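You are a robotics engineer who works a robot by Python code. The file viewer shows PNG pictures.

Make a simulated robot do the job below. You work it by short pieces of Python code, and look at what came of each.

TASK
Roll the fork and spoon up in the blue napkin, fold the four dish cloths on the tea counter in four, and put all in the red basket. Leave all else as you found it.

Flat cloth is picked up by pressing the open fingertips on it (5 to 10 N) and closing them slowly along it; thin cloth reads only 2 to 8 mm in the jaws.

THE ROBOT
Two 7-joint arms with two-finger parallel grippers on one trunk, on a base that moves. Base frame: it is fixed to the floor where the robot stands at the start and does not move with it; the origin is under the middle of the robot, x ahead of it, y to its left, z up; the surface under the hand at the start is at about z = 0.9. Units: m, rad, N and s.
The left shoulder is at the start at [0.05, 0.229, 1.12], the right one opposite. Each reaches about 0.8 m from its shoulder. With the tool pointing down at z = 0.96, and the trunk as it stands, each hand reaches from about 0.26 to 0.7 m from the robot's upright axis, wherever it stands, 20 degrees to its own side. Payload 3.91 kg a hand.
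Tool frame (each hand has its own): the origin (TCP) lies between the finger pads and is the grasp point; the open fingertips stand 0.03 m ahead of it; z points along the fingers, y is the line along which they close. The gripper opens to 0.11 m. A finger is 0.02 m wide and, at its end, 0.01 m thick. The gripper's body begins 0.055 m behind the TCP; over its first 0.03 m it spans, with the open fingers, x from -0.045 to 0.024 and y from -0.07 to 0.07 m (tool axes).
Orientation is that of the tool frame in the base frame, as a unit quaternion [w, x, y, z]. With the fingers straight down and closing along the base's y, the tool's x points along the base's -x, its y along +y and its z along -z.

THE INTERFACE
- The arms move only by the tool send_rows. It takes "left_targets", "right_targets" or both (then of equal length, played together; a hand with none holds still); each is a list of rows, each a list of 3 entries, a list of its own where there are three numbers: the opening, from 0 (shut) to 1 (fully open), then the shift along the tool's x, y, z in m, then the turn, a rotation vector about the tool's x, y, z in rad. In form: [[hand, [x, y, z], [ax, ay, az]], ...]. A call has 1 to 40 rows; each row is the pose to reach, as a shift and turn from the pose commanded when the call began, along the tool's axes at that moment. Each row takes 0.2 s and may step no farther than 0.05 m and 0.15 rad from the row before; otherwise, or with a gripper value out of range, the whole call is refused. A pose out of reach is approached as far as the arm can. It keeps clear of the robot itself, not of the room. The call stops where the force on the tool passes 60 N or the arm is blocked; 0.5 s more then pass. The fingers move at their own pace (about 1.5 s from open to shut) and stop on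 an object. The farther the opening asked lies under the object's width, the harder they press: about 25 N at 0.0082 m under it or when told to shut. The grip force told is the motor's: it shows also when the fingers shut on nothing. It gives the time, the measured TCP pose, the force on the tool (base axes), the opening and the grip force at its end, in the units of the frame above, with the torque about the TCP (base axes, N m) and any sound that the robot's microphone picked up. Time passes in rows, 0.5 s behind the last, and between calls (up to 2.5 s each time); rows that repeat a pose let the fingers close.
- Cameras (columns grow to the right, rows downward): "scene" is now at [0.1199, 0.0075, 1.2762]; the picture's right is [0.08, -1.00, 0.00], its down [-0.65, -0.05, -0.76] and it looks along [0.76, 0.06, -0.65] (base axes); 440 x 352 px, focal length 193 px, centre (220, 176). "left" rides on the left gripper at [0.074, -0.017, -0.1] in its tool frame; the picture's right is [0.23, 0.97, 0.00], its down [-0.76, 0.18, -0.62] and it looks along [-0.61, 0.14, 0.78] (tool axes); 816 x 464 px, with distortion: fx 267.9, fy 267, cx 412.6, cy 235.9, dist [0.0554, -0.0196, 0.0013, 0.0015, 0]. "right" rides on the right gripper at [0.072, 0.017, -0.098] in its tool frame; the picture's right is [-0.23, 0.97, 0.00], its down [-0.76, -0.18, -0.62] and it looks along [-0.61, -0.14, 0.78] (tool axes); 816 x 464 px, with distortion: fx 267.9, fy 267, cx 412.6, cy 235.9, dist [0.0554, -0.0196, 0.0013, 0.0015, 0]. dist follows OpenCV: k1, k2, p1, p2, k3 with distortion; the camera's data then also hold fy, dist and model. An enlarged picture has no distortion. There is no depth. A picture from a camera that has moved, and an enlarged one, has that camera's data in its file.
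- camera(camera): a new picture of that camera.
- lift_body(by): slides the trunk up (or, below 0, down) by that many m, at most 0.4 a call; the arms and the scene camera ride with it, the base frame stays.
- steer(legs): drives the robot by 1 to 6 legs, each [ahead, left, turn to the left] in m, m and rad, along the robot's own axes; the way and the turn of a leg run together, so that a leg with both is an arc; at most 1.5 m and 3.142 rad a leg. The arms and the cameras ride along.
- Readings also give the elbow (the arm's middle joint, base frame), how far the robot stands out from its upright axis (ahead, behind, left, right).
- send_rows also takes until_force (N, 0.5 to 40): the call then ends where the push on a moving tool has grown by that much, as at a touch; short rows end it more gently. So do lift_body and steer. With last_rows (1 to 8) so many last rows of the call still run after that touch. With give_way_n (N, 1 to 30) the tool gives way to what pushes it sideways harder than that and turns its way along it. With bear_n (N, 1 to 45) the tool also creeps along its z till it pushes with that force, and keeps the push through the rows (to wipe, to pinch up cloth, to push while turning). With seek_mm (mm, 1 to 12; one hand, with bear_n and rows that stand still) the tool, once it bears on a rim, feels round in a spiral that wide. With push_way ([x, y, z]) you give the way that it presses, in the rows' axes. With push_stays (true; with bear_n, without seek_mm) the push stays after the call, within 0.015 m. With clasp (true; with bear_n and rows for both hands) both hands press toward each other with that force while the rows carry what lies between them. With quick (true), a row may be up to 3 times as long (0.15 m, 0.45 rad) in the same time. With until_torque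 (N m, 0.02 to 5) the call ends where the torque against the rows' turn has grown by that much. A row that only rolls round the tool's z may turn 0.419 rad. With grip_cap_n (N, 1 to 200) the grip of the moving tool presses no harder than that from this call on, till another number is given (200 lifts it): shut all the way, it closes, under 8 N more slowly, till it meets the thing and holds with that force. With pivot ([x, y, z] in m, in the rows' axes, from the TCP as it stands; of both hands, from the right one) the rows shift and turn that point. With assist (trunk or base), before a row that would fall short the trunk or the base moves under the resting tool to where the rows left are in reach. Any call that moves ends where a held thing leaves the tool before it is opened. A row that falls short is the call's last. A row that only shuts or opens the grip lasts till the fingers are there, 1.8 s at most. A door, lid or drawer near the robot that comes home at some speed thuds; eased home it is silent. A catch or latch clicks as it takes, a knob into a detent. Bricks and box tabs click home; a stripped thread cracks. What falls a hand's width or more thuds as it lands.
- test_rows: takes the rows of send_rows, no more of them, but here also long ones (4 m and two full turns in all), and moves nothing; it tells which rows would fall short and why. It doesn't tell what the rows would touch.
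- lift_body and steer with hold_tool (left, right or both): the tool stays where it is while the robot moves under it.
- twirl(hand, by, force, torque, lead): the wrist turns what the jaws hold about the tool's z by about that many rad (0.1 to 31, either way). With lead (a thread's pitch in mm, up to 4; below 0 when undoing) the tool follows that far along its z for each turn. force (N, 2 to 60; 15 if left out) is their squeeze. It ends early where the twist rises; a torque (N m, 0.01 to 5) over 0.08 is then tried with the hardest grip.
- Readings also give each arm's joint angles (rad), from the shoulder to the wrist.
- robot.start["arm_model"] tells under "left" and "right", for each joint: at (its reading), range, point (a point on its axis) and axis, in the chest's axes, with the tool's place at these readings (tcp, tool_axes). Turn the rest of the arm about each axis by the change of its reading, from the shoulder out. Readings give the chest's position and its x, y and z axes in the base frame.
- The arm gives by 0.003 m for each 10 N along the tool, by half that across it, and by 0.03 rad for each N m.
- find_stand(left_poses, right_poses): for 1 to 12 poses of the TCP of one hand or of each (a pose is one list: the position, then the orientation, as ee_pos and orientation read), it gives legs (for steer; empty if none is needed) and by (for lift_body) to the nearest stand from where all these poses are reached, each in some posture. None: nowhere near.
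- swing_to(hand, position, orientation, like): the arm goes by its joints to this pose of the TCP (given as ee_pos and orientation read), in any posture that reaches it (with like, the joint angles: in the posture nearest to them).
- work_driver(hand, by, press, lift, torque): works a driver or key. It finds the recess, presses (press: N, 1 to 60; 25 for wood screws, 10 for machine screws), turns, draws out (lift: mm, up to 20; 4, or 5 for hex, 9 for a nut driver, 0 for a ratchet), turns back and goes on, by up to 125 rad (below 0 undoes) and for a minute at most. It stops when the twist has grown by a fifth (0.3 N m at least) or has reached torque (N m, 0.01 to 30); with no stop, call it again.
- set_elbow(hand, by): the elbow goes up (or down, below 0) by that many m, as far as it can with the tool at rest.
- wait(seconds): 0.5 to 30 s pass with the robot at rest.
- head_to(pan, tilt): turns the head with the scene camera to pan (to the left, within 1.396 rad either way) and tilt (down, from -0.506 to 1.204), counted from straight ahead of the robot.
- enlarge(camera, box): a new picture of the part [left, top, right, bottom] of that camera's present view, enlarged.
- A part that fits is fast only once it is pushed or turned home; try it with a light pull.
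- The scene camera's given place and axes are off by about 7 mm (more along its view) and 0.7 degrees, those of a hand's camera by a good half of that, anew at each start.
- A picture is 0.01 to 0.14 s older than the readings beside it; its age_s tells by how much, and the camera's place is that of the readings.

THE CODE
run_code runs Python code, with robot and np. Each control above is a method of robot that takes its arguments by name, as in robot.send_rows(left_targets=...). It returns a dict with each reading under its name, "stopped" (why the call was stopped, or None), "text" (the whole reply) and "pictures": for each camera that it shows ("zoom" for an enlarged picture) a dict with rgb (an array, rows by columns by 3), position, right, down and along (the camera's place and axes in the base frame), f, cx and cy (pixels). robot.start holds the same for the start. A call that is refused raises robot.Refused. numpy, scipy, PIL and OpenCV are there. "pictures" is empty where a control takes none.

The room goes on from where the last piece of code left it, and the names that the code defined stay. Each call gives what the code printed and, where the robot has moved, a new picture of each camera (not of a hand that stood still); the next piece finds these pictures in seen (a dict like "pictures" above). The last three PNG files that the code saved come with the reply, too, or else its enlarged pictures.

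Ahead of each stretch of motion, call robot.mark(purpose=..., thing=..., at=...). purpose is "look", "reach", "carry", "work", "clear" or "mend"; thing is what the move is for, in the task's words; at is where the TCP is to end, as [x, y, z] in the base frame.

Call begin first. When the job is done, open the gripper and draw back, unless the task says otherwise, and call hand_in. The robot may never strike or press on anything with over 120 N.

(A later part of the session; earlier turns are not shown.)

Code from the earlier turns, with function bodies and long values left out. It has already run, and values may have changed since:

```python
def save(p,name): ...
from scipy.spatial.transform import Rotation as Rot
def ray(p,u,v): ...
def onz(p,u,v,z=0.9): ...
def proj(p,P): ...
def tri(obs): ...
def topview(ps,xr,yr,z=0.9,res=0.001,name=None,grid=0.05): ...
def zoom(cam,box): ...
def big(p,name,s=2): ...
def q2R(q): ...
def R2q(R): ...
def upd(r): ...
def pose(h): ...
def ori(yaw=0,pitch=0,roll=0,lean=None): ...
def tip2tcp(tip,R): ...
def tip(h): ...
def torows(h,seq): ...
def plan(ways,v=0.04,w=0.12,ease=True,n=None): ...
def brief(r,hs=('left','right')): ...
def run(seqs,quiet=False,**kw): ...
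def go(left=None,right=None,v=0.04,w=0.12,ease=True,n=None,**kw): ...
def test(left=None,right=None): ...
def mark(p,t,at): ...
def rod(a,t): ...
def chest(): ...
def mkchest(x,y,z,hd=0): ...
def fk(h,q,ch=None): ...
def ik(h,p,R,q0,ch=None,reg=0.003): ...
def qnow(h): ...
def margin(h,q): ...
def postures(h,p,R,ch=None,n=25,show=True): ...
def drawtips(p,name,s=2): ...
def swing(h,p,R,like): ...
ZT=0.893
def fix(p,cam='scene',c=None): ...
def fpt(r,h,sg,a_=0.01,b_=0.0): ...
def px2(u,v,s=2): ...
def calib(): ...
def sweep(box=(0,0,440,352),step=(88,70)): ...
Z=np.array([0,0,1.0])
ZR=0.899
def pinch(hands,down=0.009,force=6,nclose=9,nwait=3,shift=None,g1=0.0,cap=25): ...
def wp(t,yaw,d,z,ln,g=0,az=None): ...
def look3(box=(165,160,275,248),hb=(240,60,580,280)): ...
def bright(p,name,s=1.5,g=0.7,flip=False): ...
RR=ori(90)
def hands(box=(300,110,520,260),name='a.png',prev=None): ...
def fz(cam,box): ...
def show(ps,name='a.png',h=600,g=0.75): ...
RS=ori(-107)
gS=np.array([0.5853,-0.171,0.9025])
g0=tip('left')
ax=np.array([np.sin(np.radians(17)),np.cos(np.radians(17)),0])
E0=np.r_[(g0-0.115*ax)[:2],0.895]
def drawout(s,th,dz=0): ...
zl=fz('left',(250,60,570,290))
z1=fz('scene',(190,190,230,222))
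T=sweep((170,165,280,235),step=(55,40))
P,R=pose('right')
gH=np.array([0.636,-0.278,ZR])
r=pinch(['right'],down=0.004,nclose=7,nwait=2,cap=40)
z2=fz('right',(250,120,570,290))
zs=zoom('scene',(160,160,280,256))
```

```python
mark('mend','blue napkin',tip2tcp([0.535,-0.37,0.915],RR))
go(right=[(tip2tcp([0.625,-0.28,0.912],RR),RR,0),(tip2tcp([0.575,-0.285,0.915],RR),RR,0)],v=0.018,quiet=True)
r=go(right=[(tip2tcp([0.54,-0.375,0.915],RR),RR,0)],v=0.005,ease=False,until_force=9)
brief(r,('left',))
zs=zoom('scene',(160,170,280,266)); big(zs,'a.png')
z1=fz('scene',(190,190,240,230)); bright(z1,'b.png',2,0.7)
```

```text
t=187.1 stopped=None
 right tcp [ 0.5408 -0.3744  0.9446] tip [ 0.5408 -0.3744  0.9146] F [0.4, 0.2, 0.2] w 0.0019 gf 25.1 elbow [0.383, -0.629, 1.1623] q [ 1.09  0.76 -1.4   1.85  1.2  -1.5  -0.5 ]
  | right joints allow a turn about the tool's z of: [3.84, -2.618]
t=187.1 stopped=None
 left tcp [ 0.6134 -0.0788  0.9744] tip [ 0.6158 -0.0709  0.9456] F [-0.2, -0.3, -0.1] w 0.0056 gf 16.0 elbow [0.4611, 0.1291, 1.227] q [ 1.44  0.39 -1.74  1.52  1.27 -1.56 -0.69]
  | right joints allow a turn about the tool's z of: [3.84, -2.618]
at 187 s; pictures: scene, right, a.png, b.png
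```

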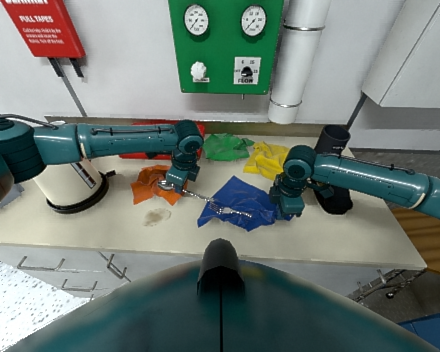

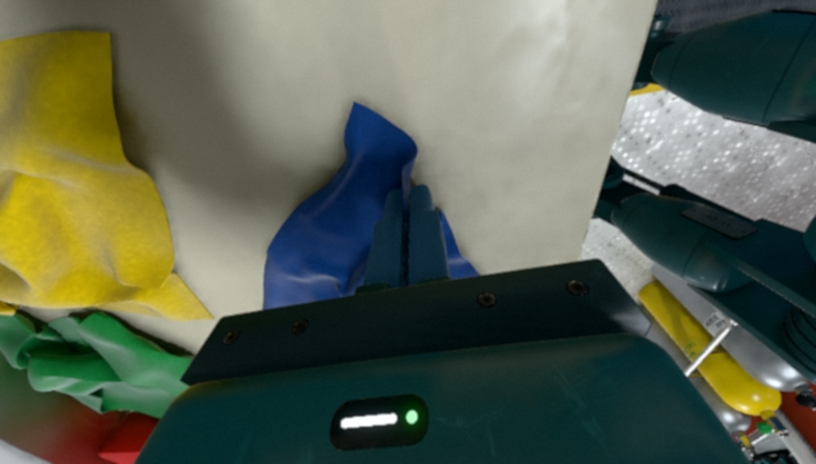

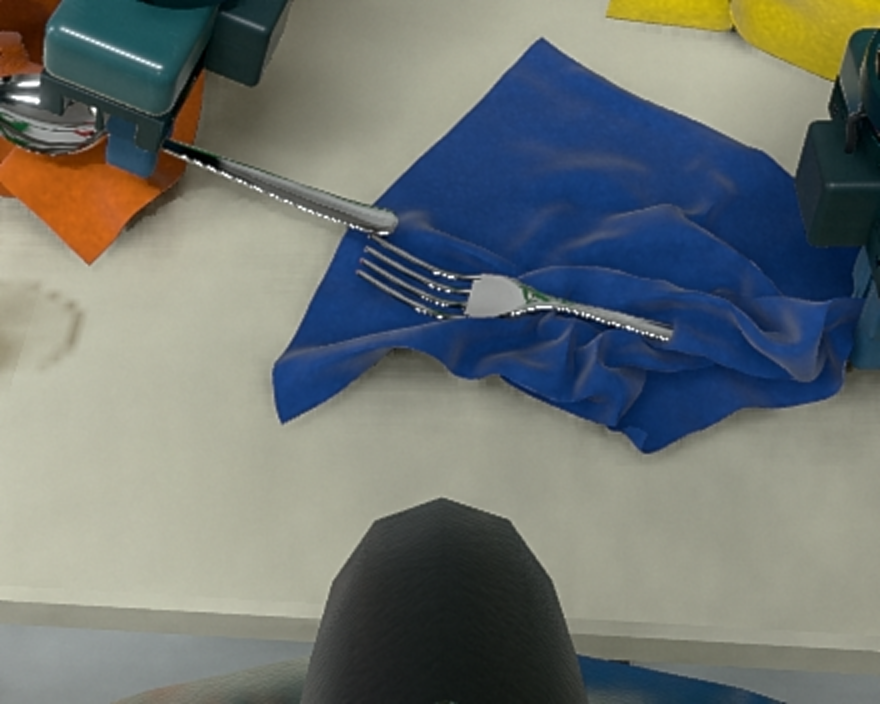

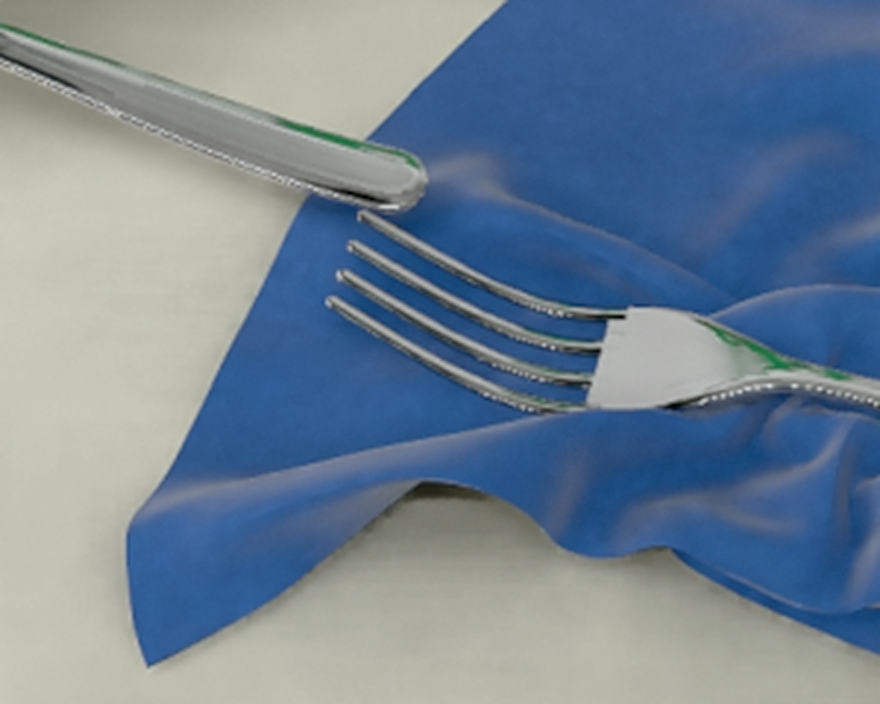

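```python
RS2=ori(-92)
tS=np.array([0.492,0.085,0.9023])
mark('mend','spoon',tip2tcp(tS,RS2))
go(left=[(tip2tcp([0.56,-0.02,0.965],RS),ori(-100,-8),0),(tip2tcp(tS+[0,0,0.012],RS2),RS2,0)],v=0.035,quiet=True)
r=go(left=[(tip2tcp(tS+[0,0,-0.008],RS2),RS2,0)],v=0.004,ease=False,until_force=1.5)
tS=tip('left')
T=sweep((190,170,290,240),step=(50,40))
topview(T,(0.47,0.72),(-0.42,-0.1),z=0.909,res=0.0004,name='c.png',grid=0.02)
zl=fz('left',(250,0,570,290)); bright(zl,'a.png',1.2)
```

```text
t=190.3 stopped=stopped in row 3 (left hand): the force on the tool changed by as much as was asked; the commanded pose now lies on the row's line, as far along as the tool got
 left tcp [0.4913 0.0845 0.9412] tip [0.4914 0.0845 0.9112] F [-0.3, 0.0, -0.1] w 0.0056 gf 16.3 elbow [0.3091, 0.304, 1.2269] q [ 1.29  1.15 -1.72  2.04  1.27 -1.26 -0.66]
  | left joints allow a turn about the tool's z of: [2.269, -3.665] stopped in row 3 (left hand): the force on the tool changed by as much as was asked; the commanded pose now lies on the row's line, as far along as the tool got
at 190 s; pictures: scene, left, c.png, a.png
```

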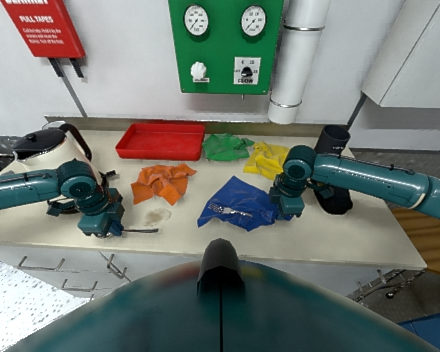

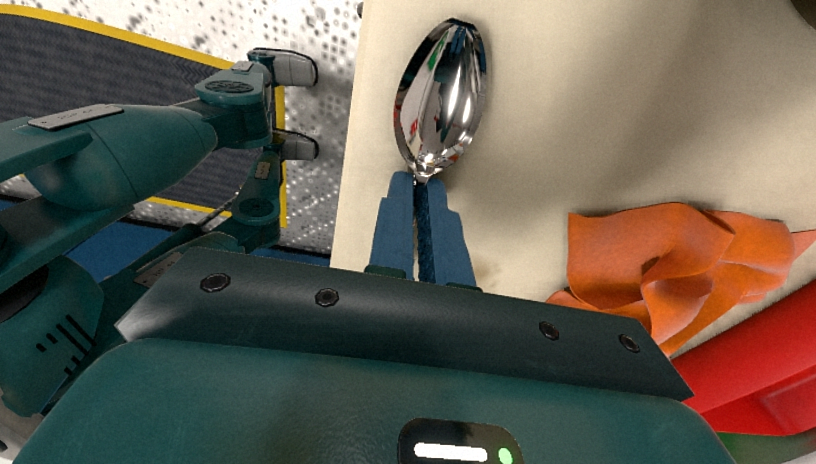

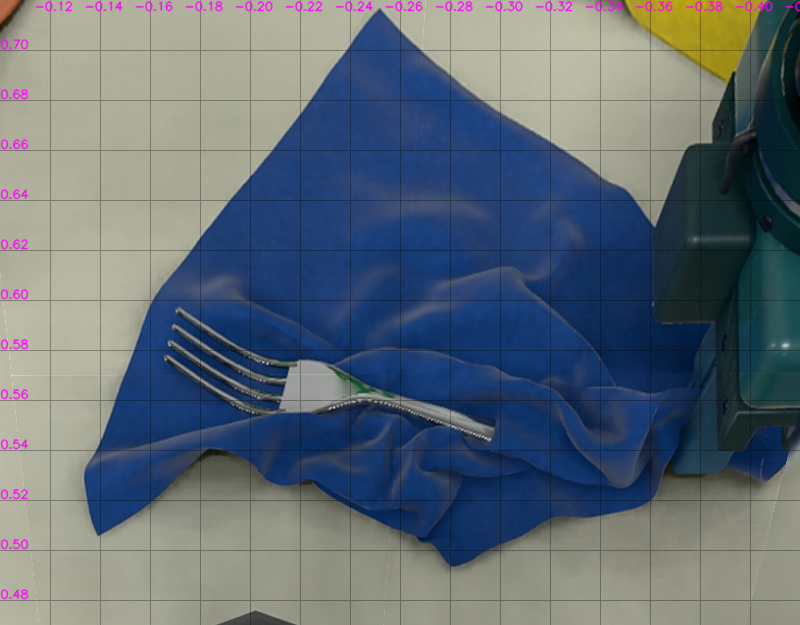

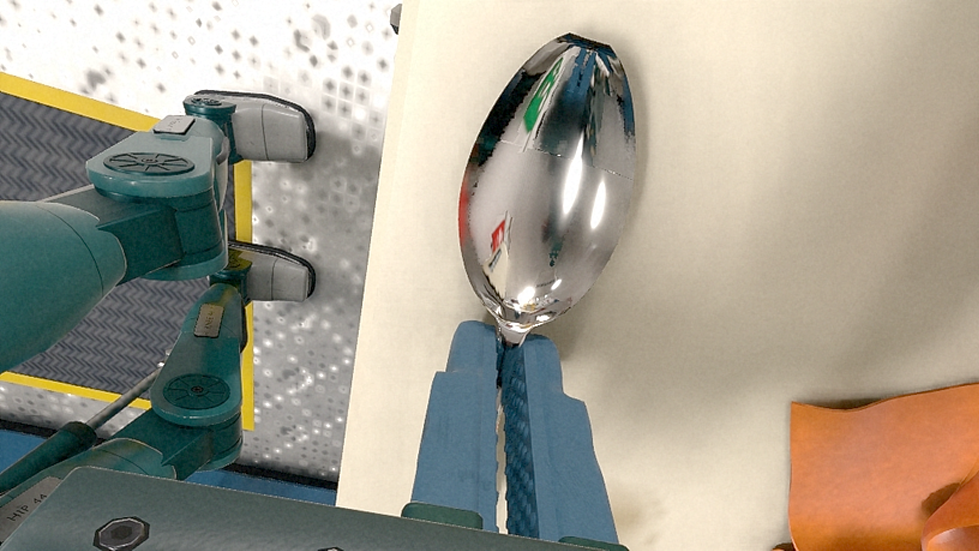

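```python
R1=ori(-92,5)
go(left=[(tip2tcp(tS+[0,0,-0.009],R1),R1,0)],n=2,quiet=True)
RF=ori(-105); gF=np.array([0.562,-0.249,0.905])
go(left=[(None,None,0.16)],n=2,quiet=True)
mark('mend','fork',tip2tcp(gF,RF))
go(left=[(tip2tcp(tS+[0,-0.003,0.03],R1),R1,0.16),(tip2tcp([0.545,-0.14,0.965],RF),RF,0.16),(tip2tcp(gF+[0,0,0.022],RF),RF,0.16)],v=[0.025,0.045,0.03])
zl=fz('left',(330,120,510,270)); drawtips(zl,'a.png',1.3)
z1=fz('scene',(205,190,255,230)); drawtips(z1,'b.png',2)
```

```text
t=195.0 stopped=None
 left tcp [ 0.5612 -0.2499  0.9572] tip [ 0.5612 -0.2498  0.9272] F [-0.2, -0.2, 0.3] w 0.0177 gf 0.2 elbow [0.4721, 0.033, 1.1941] q [ 1.33  0.08 -1.65  1.38  1.35 -1.43 -0.5 ]
  | left joints allow a turn about the tool's z of: [2.443, -4.014]
at 195 s; pictures: scene, left, a.png, b.png
```

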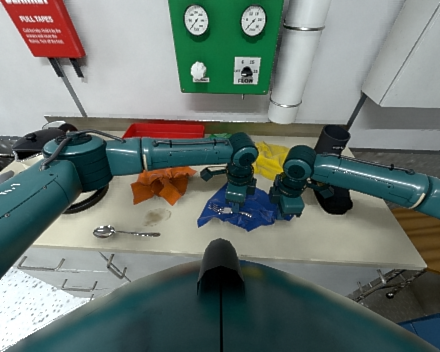

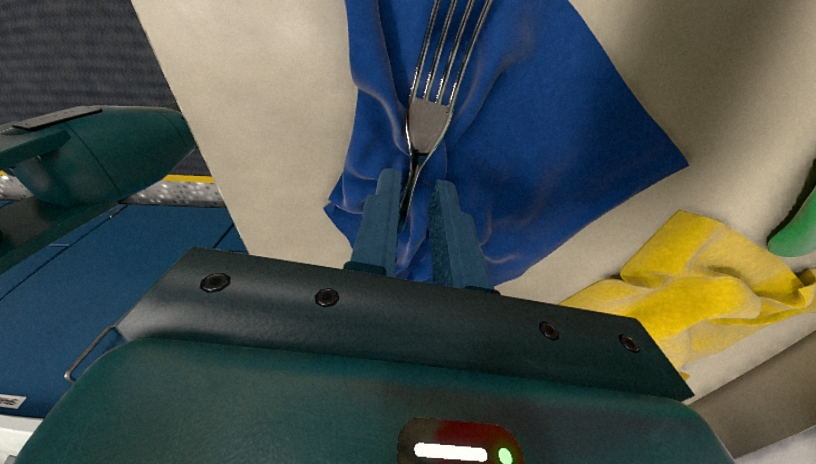

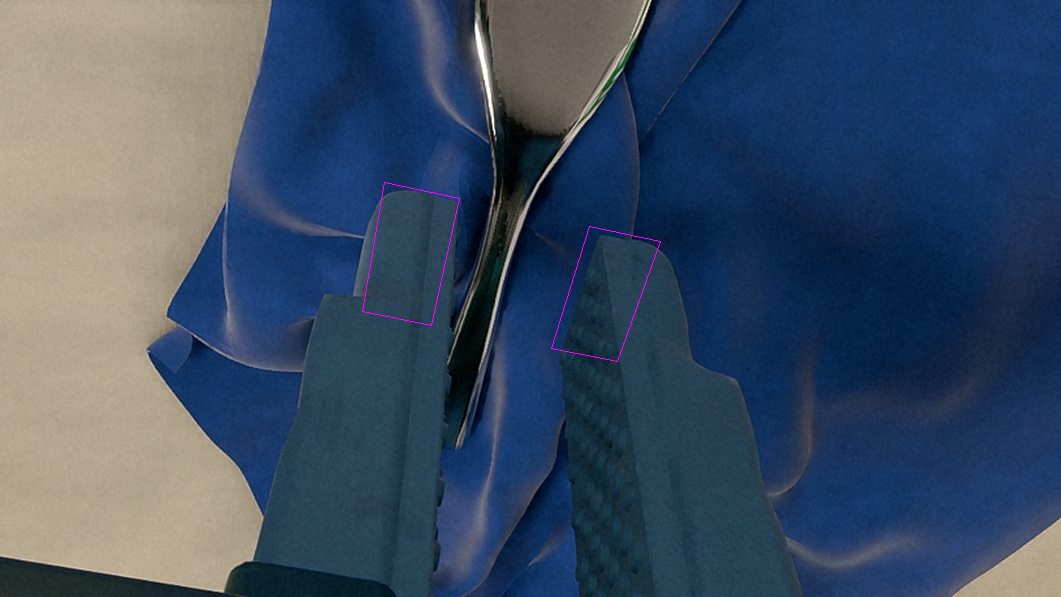

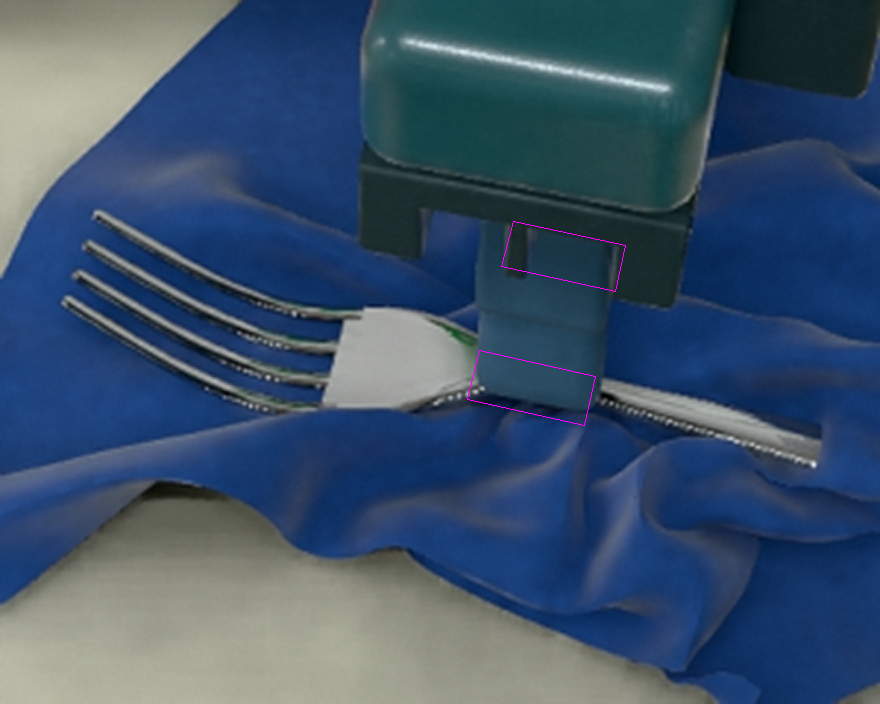

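```python
X,e=tri([(zl,*px2(452,447,1.3)),(z1,*px2(818,452))]); print('entry',X,e)
X2,e=tri([(zl,*px2(492,180,1.3)),(z1,*px2(484,387))]); print('neck near edge',X2,e)
gF=np.array([0.5585,-0.254,0.9055])
r=go(left=[(tip2tcp(gF,RF),RF,0.16)],v=0.007,ease=False,until_force=2)
P,R=pose('left')
r=run({'left':[(P,R,0.0)]},grip_cap_n=25)
zl2=fz('left',(330,120,510,270)); bright(zl2,'a.png',1.2)
```

```text
entry [ 0.54970419 -0.29770348  0.90411529] [np.float64(6.345403672046934e-05), np.float64(6.345403672043747e-05)]
neck near edge [ 0.55856699 -0.24079072  0.91216129] [np.float64(0.0014957578467647702), np.float64(0.0014957578467648582)]
t=196.3 stopped=None
 left tcp [ 0.559  -0.2543  0.9358] tip [ 0.559  -0.2543  0.9058] F [-0.3, -0.1, 0.2] w 0.0177 gf 0.0 elbow [0.469, 0.027, 1.186] q [ 1.3   0.06 -1.69  1.35  1.34 -1.38 -0.51]
  | left joints allow a turn about the tool's z of: [2.443, -4.189]
t=201.4 stopped=None
 left tcp [ 0.559  -0.2541  0.9365] tip [ 0.559  -0.2541  0.9065] F [-0.2, -0.1, 2.0] w 0.0075 gf 5.7 elbow [0.469, 0.027, 1.186] q [ 1.31  0.06 -1.69  1.35  1.34 -1.38 -0.51]
  | left joints allow a turn about the tool's z of: [2.443, -4.189]
at 202 s; pictures: scene, left, a.png
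```

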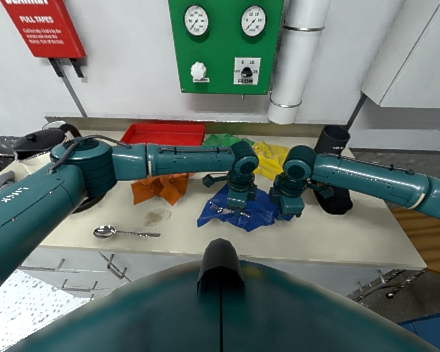

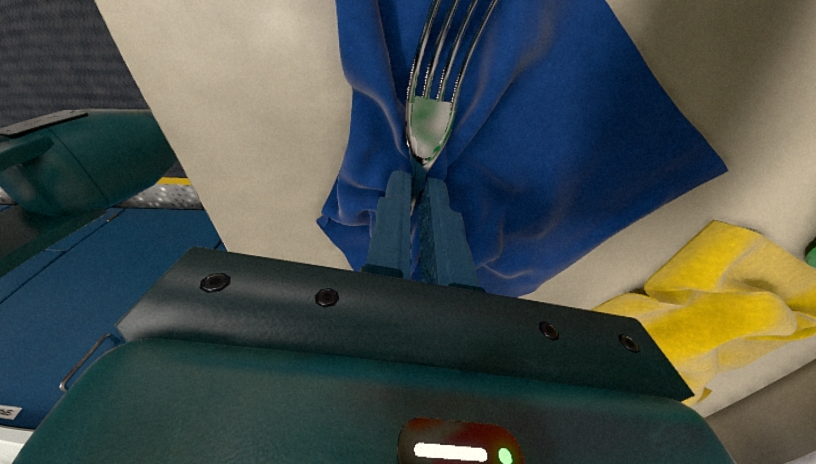

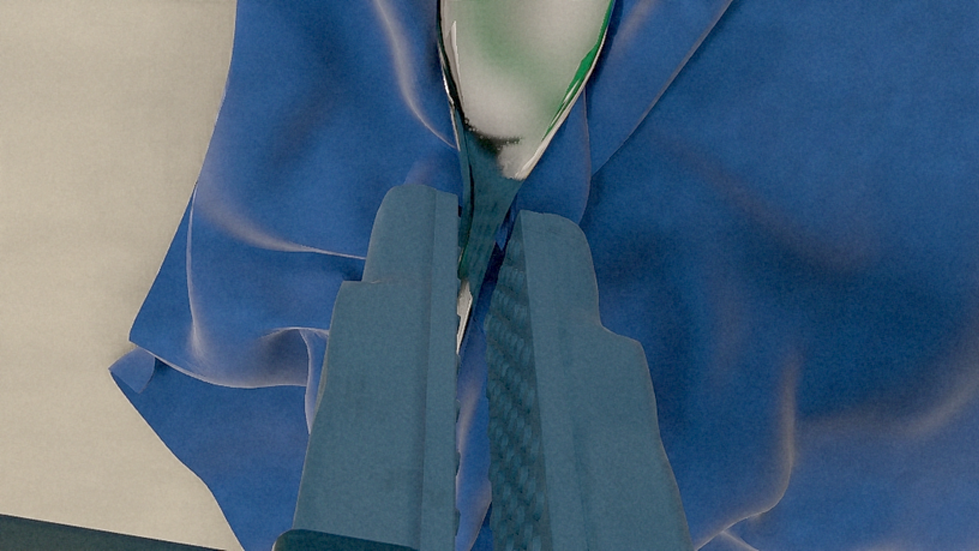

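```python
ax=np.array([np.sin(np.radians(14)),np.cos(np.radians(14)),0]); g0=tip('left')
mark('mend','fork',tip2tcp(g0+0.13*ax+0.02*Z,RF))
r=go(left=[(tip2tcp(g0+0.008*ax+0.005*Z,RF),RF,0),(tip2tcp(g0+0.125*ax+0.02*Z,RF),RF,0)],v=0.005,ease=False,until_force=9)
brief(r,('right',))
zs=zoom('scene',(160,170,280,266)); big(zs,'a.png')
zl2=fz('left',(300,80,540,290)); bright(zl2,'b.png',1.2)
```

```text
t=205.9 stopped=stopped in row 17 (left hand): the force on the tool changed by as much as was asked; the commanded pose now lies on the row's line, as far along as the tool got
 left tcp [ 0.5744 -0.1911  0.9531] tip [ 0.5742 -0.1916  0.9231] F [-1.6, -5.6, 0.6] w 0.0013 gf 24.9 elbow [0.466, 0.087, 1.1951] q [ 1.33  0.25 -1.65  1.48  1.36 -1.4  -0.58]
  | left joints allow a turn about the tool's z of: [2.443, -3.665] stopped in row 17 (left hand): the force on the tool changed by as much as was asked; the commanded pose now lies on the row's line, as far along as the tool got
t=205.9 stopped=stopped in row 17 (left hand): the force on the tool changed by as much as was asked; the commanded pose now lies on the row's line, as far along as the tool got
 right tcp [ 0.5412 -0.3691  0.9451] tip [ 0.5412 -0.3687  0.9151] F [1.8, 5.8, -0.3] w 0.0019 gf 24.9 elbow [0.3841, -0.6263, 1.1618] q [ 1.09  0.75 -1.4   1.85  1.19 -1.5  -0.49]
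  | left joints allow a turn about the tool's z of: [2.443, -3.665] stopped in row 17 (left hand): the force on the tool changed by as much as was asked; the commanded pose now lies on the row's line, as far along as the tool got
at 206 s; pictures: scene, right, left, a.png, b.png
```

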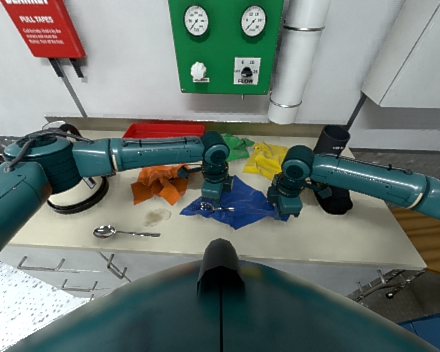

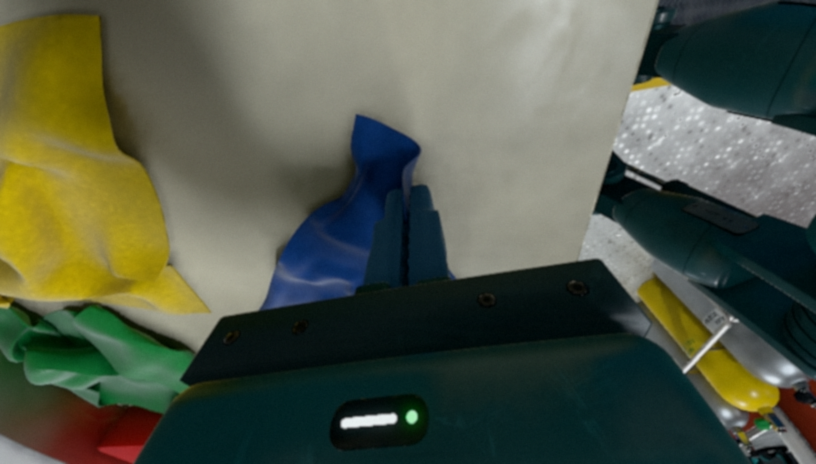

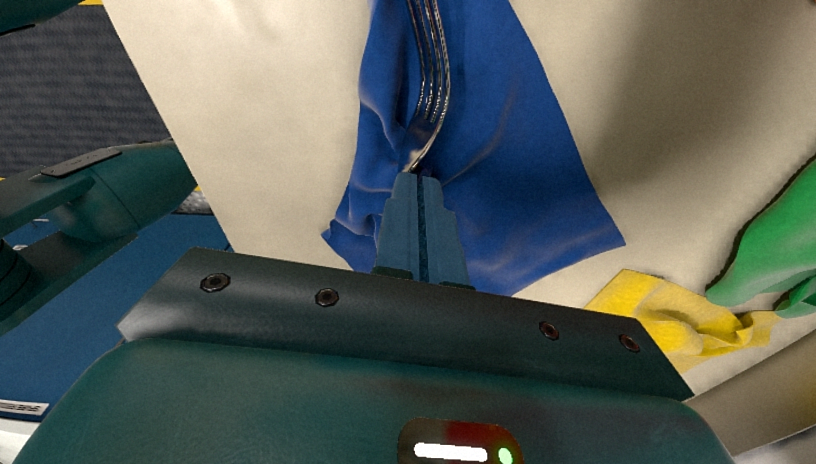

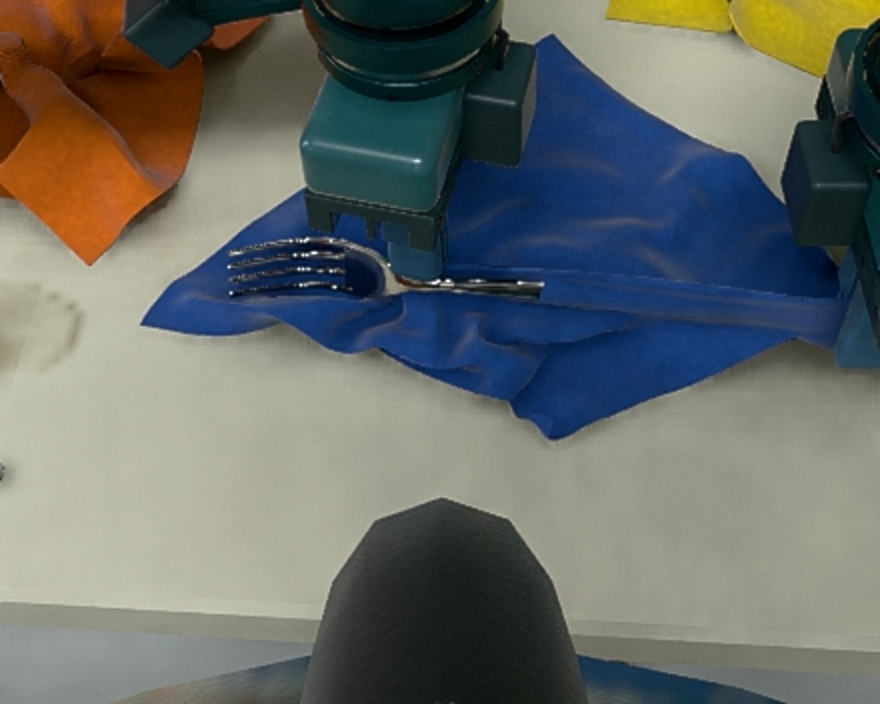

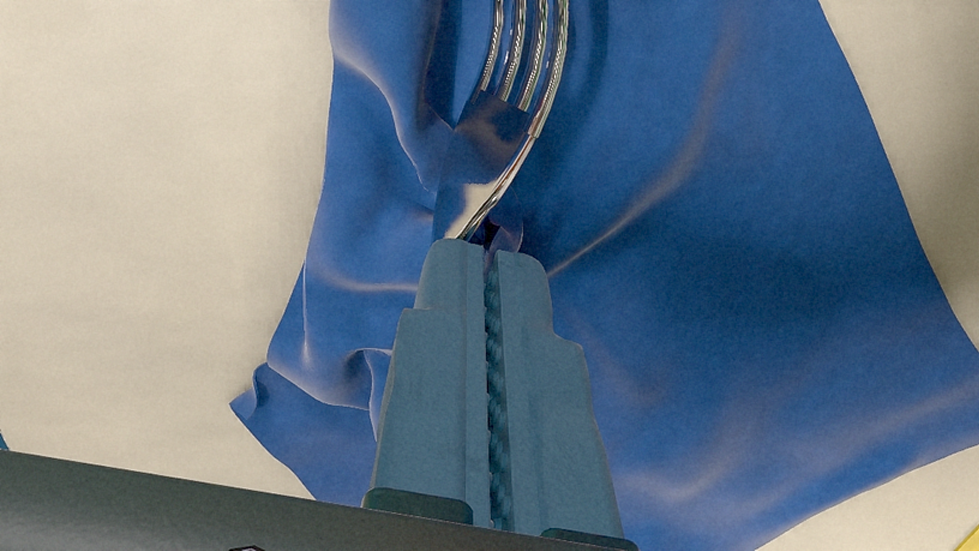

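```python
g0=tip('left')
go(left=[(tip2tcp(g0-0.008*ax-0.004*Z,RF),RF,0)],n=2,quiet=True)
RF=ori(-92)
go(left=[(None,None,0.1),(tip2tcp(g0+[0.0,0.012,0.025],RF),RF,0.25),(tip2tcp(g0+[-0.008,0.035,0.035],RF),RF,0.33)],v=0.012)
zl=fz('left',(300,80,540,290)); z1=fz('scene',(182,188,242,236))
A=show([zl,z1],'a.png',h=700)
```

```text
t=208.5 stopped=None
 left tcp [ 0.5665 -0.1564  0.9882] tip [ 0.5666 -0.1561  0.9582] F [-0.4, -0.1, 0.2] w 0.0349 gf 0.0 elbow [0.4609, 0.1221, 1.2099] q [ 1.37  0.37 -1.6   1.63  1.37 -1.48 -0.33]
  | left joints allow a turn about the tool's z of: [2.618, -3.491]
at 209 s; pictures: scene, left
```

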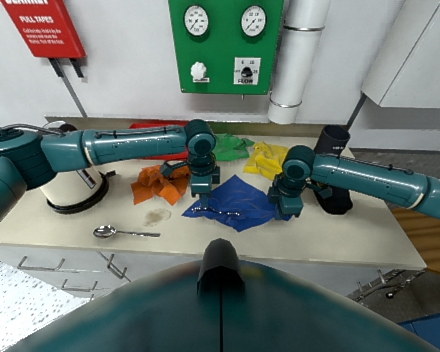

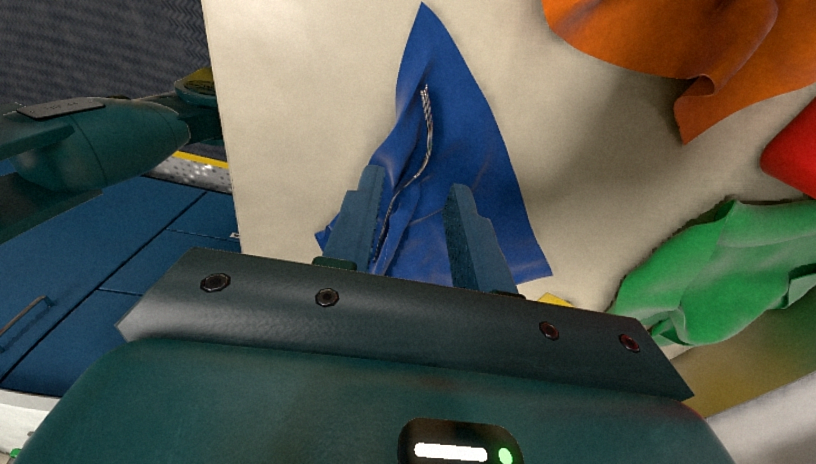

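View /workdir/runs/start0/a.png

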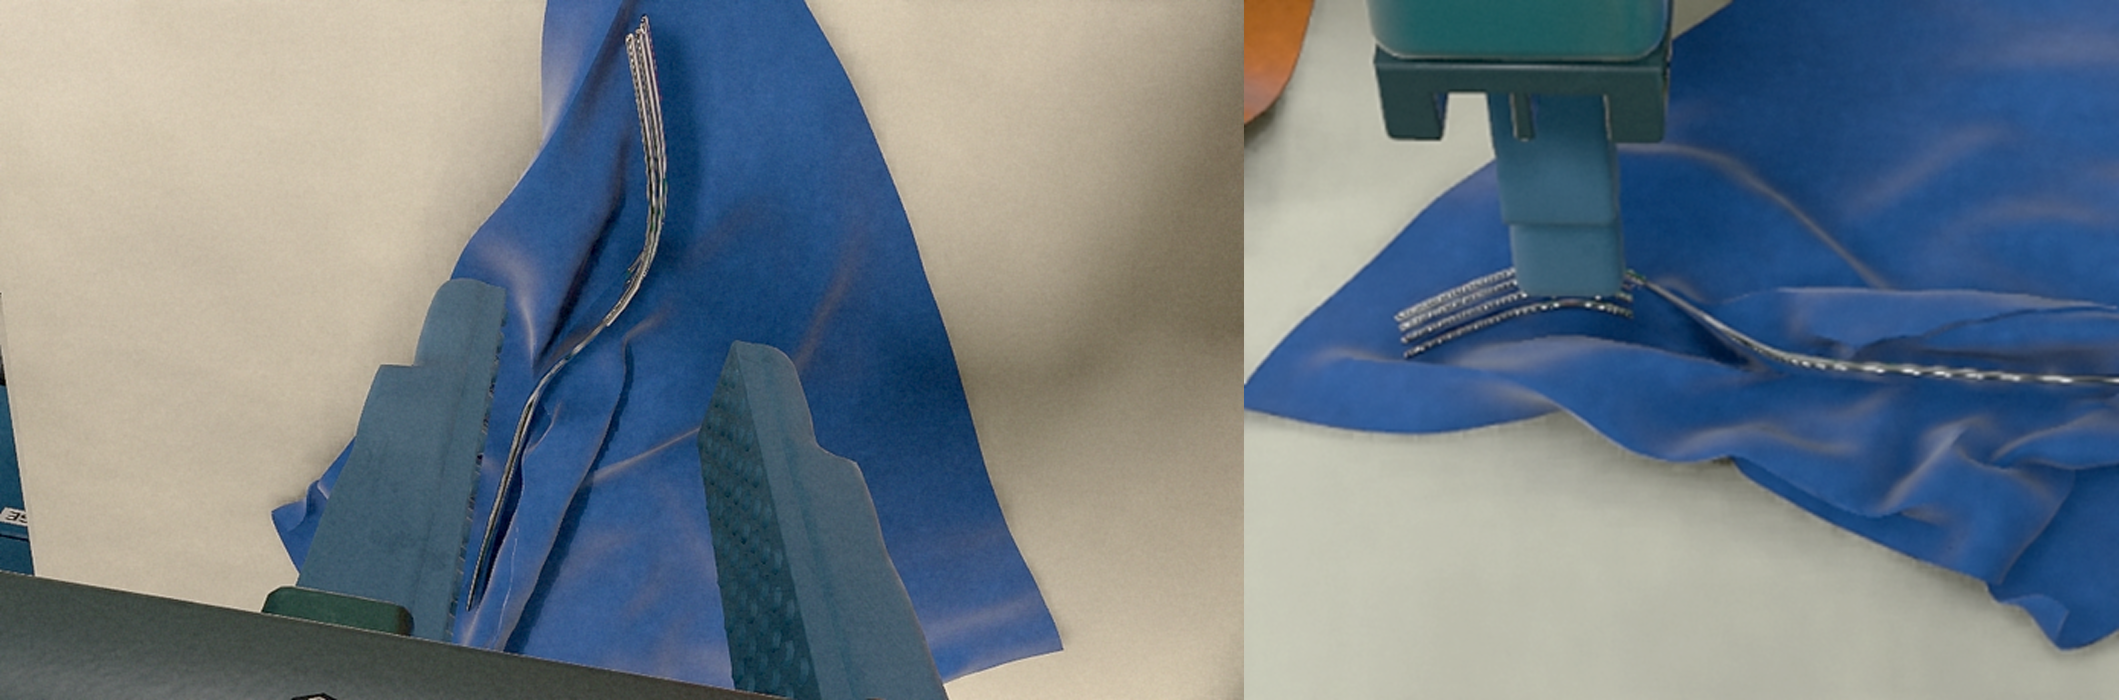

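```python
a1,e1=tri([A(628,36),A(1398,317)]); a2,e2=tri([A(643,275),A(1632,272)]); print(a1,e1,a2,e2)
for uv in [(662,200),(540,385),(470,608)]: print(onz(*A(*uv),z=0.912))
gF=np.array([0.5745,-0.161,0.906]); RF=ori(-92)
go(left=[(tip2tcp(gF+[0,0,0.025],RF),RF,0.2),(tip2tcp(gF,RF),RF,0.2)],v=0.015)
zl=fz('left',(330,100,510,250)); bright(zl,'a.png',1.2)
```

```text
[ 0.56310807 -0.11624733  0.91547035] [np.float64(0.001094891949101765), np.float64(0.0010948919491017017)] [ 0.57794202 -0.16330548  0.90753916] [np.float64(0.003073311790248524), np.float64(0.003073311790248428)]
[ 0.57550452 -0.14293195  0.912     ]
[ 0.55823725 -0.18881471  0.912     ]
[ 0.55001199 -0.26183321  0.912     ]
t=210.0 stopped=None
 left tcp [ 0.5737 -0.1615  0.9356] tip [ 0.5738 -0.1615  0.9056] F [-0.2, -0.1, 0.3] w 0.0219 gf 0.2 elbow [0.4578, 0.11, 1.187] q [ 1.29  0.33 -1.66  1.53  1.31 -1.38 -0.37]
  | left joints allow a turn about the tool's z of: [2.618, -3.491]
at 210 s; pictures: scene, left, a.png
```

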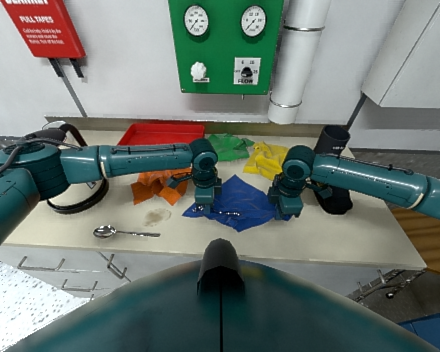

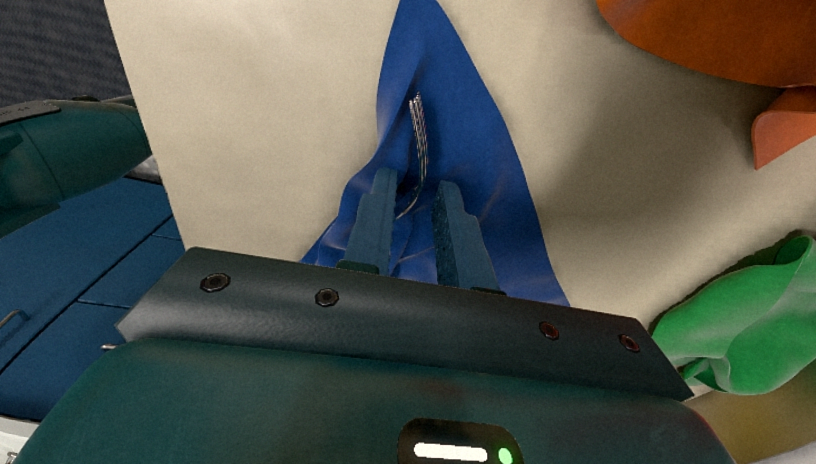

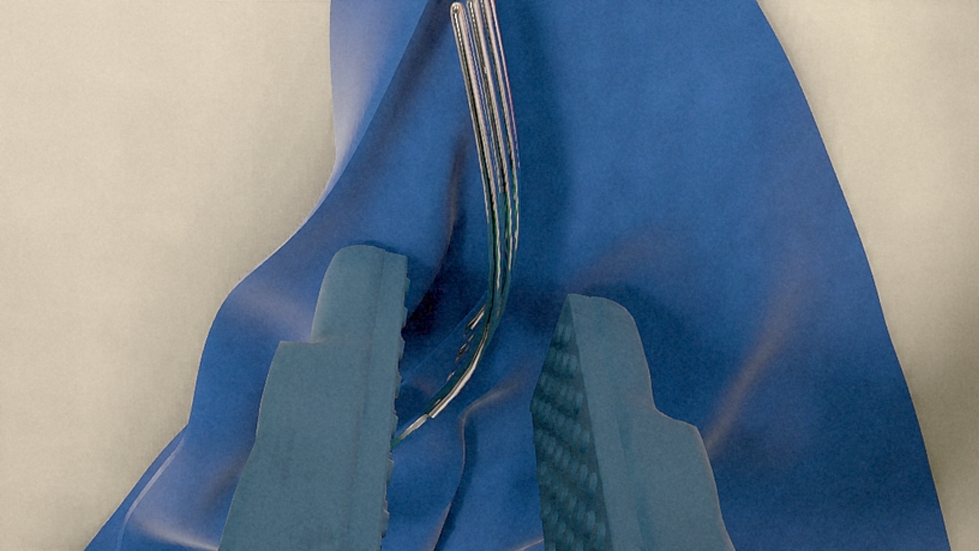

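```python
gF=np.array([0.575,-0.150,0.9075])
go(left=[(tip2tcp(gF,RF),RF,0.14)],n=2,quiet=True)
P,R=pose('left')
r=run({'left':[(P,R,0.0),(P,R,0.0)]},grip_cap_n=30)
ax=np.array([np.sin(np.radians(5)),np.cos(np.radians(5)),0]); g0=tip('left')
mark('mend','fork',tip2tcp(g0+0.11*ax+0.025*Z,RF))
r=go(left=[(tip2tcp(g0+0.008*ax+0.005*Z,RF),RF,0),(tip2tcp(g0+0.10*np.array([-0.05,1,0])+0.022*Z,RF),RF,0)],v=0.005,ease=False,until_force=9)
brief(r,('right',))
zs=zoom('scene',(150,170,270,266)); big(zs,'a.png')
zl2=fz('left',(300,60,540,290)); bright(zl2,'b.png',1.2)
```

```text
t=211.7 stopped=None
 left tcp [ 0.5754 -0.1499  0.9375] tip [ 0.5752 -0.1499  0.9075] F [-0.2, -0.1, 0.2] w 0.0037 gf 24.9 elbow [0.4559, 0.1191, 1.1881] q [ 1.3   0.36 -1.66  1.54  1.32 -1.39 -0.39]
  | left joints allow a turn about the tool's z of: [2.618, -3.491]
t=216.4 stopped=None
 left tcp [ 0.5701 -0.0494  0.9598] tip [ 0.5701 -0.0494  0.9298] F [-0.1, -0.1, -0.3] w 0.0037 gf 24.9 elbow [0.4201, 0.204, 1.209] q [ 1.34  0.66 -1.65  1.74  1.35 -1.39 -0.5 ]
  | left joints allow a turn about the tool's z of: [2.443, -3.491]
t=216.4 stopped=None
 right tcp [ 0.5408 -0.3708  0.9452] tip [ 0.5408 -0.3706  0.9152] F [0.1, 0.4, 0.4] w 0.0019 gf 25.5 elbow [0.384, -0.6268, 1.1621] q [ 1.09  0.76 -1.4   1.85  1.19 -1.5  -0.49]
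  | left joints allow a turn about the tool's z of: [2.443, -3.491]
at 216 s; pictures: scene, left, a.png, b.png
```

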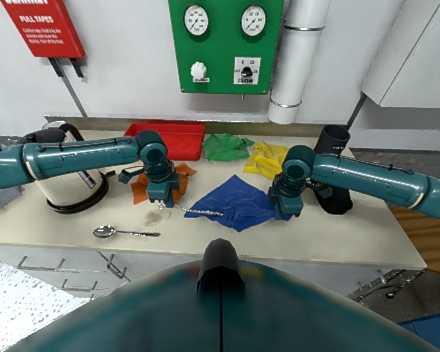

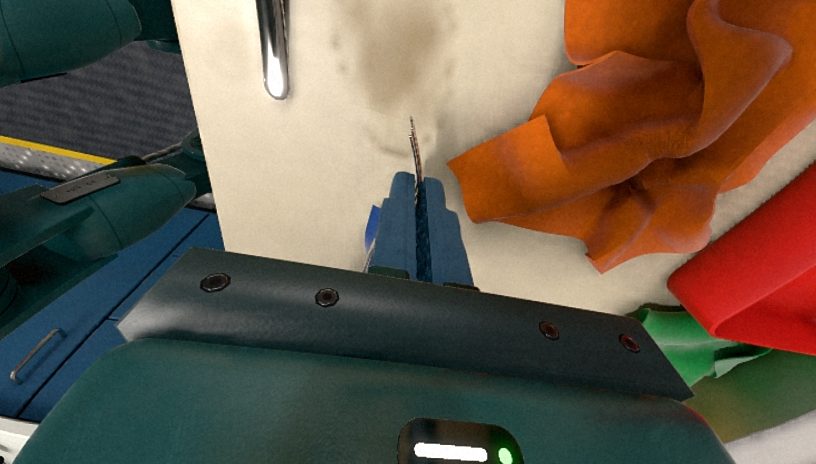

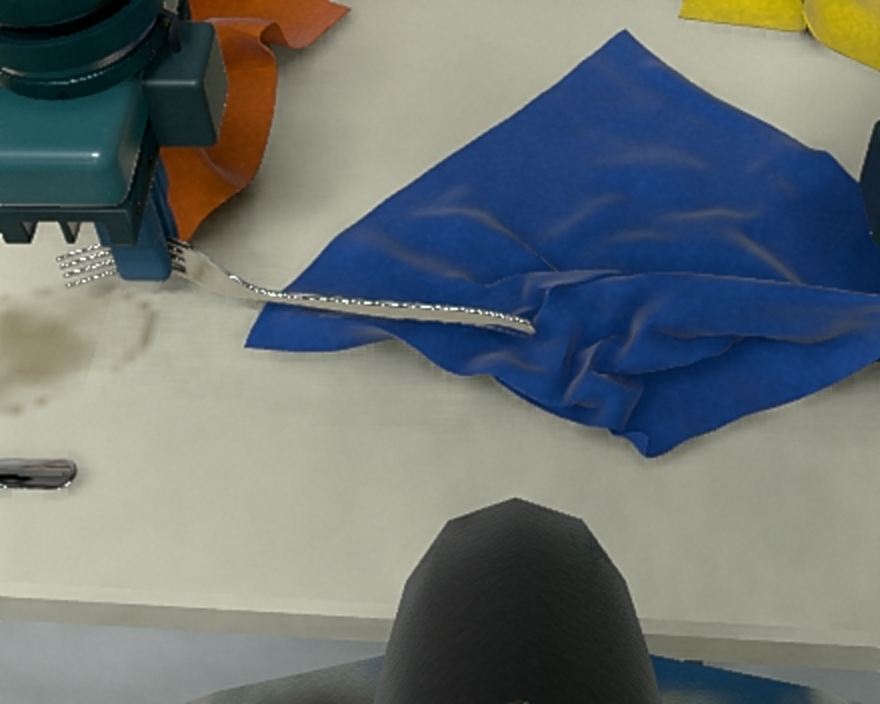

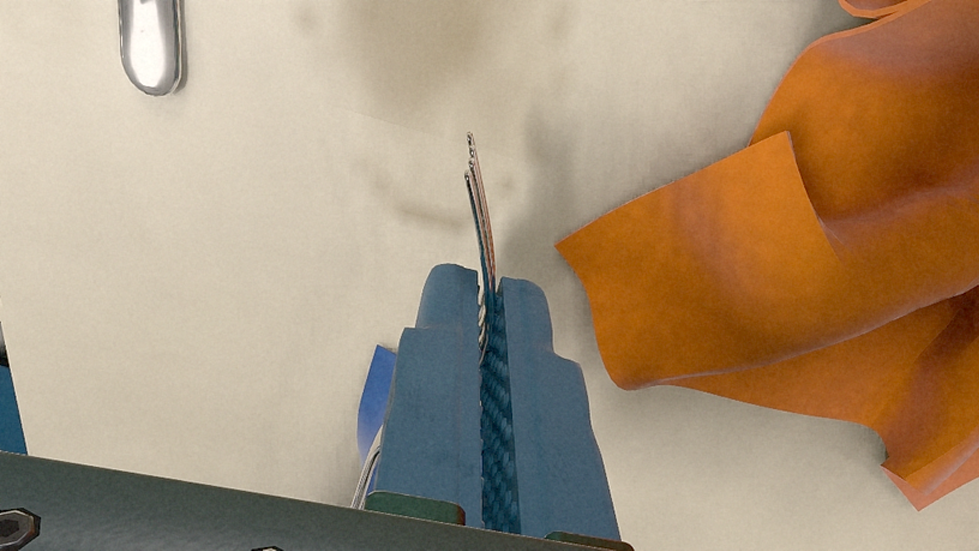

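```python
RF2=ori(-86,lean=(180,36)); tF=np.array([0.552,0.066,0.905])
mark('mend','fork',tip2tcp(tF,RF2))
go(left=[(tip2tcp(tF+[0.004,-0.04,0.025],ori(-88,lean=(180,22))),ori(-88,lean=(180,22)),0),(tip2tcp(tF+[0,0,0.008],RF2),RF2,0)],v=0.03,w=0.11,quiet=True)
r=go(left=[(tip2tcp(tF+[0,0,-0.004],RF2),RF2,0)],v=0.004,ease=False,until_force=1.5)
t=tip('left'); PR,_=pose('right')
go(left=[(tip2tcp(t+[0.002,0,0.002],RF2),RF2,0.11),(tip2tcp(t+[0.022,0,0.025],RF2),RF2,0.14),([0.56,-0.04,1.02],ori(-90),0.25)],
   right=[(PR+[0,0,-0.004],RR,0.15),(PR+[0,-0.004,0.03],RR,0.25),([0.53,-0.46,1.05],RR,0.25)],v=[0.002,0.012,0.04],w=0.13)
T=sweep((90,165,310,245),step=(55,40))
topview(T,(0.44,0.76),(-0.48,0.2),z=ZT+0.004,res=0.0005,name='c.png',grid=0.02)
```

```text
t=219.5 stopped=stopped in row 4 (left hand): the force on the tool changed by as much as was asked; the commanded pose now lies on the row's line, as far along as the tool got
 left tcp [0.5699 0.0651 0.931 ] tip [0.5523 0.0651 0.9067] F [-0.3, -0.5, 0.8] w 0.0037 gf 24.9 elbow [0.4271, 0.1841, 1.189] q [ 1.27  0.59 -1.66  1.07  1.77 -1.78 -1.02]
  | left joints allow a turn about the tool's z of: [1.92, -4.014] stopped in row 4 (left hand): the force on the tool changed by as much as was asked; the commanded pose now lies on the row's line, as far along as the tool got
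t=222.1 stopped=None
 left tcp [ 0.5601 -0.0393  1.0199] tip [ 0.5601 -0.0392  0.9899] F [0.0, -0.1, 0.1] w 0.0267 gf 0.0 elbow [0.413, 0.2199, 1.239] q [ 1.44  0.73 -1.6   1.84  1.45 -1.48 -0.44]
 right tcp [ 0.5304 -0.4601  1.0505] tip [ 0.5305 -0.4601  1.0205] F [0.5, 0.4, 0.2] w 0.0258 gf 0.0 elbow [0.3349, -0.6871, 1.2169] q [ 1.22  1.04 -1.25  2.    1.42 -1.66 -0.65]
  | left joints allow a turn about the tool's z of: [2.443, -3.491] right joints allow a turn about the tool's z of: [3.665, -2.269]
at 222 s; pictures: scene, right, left, c.png
```

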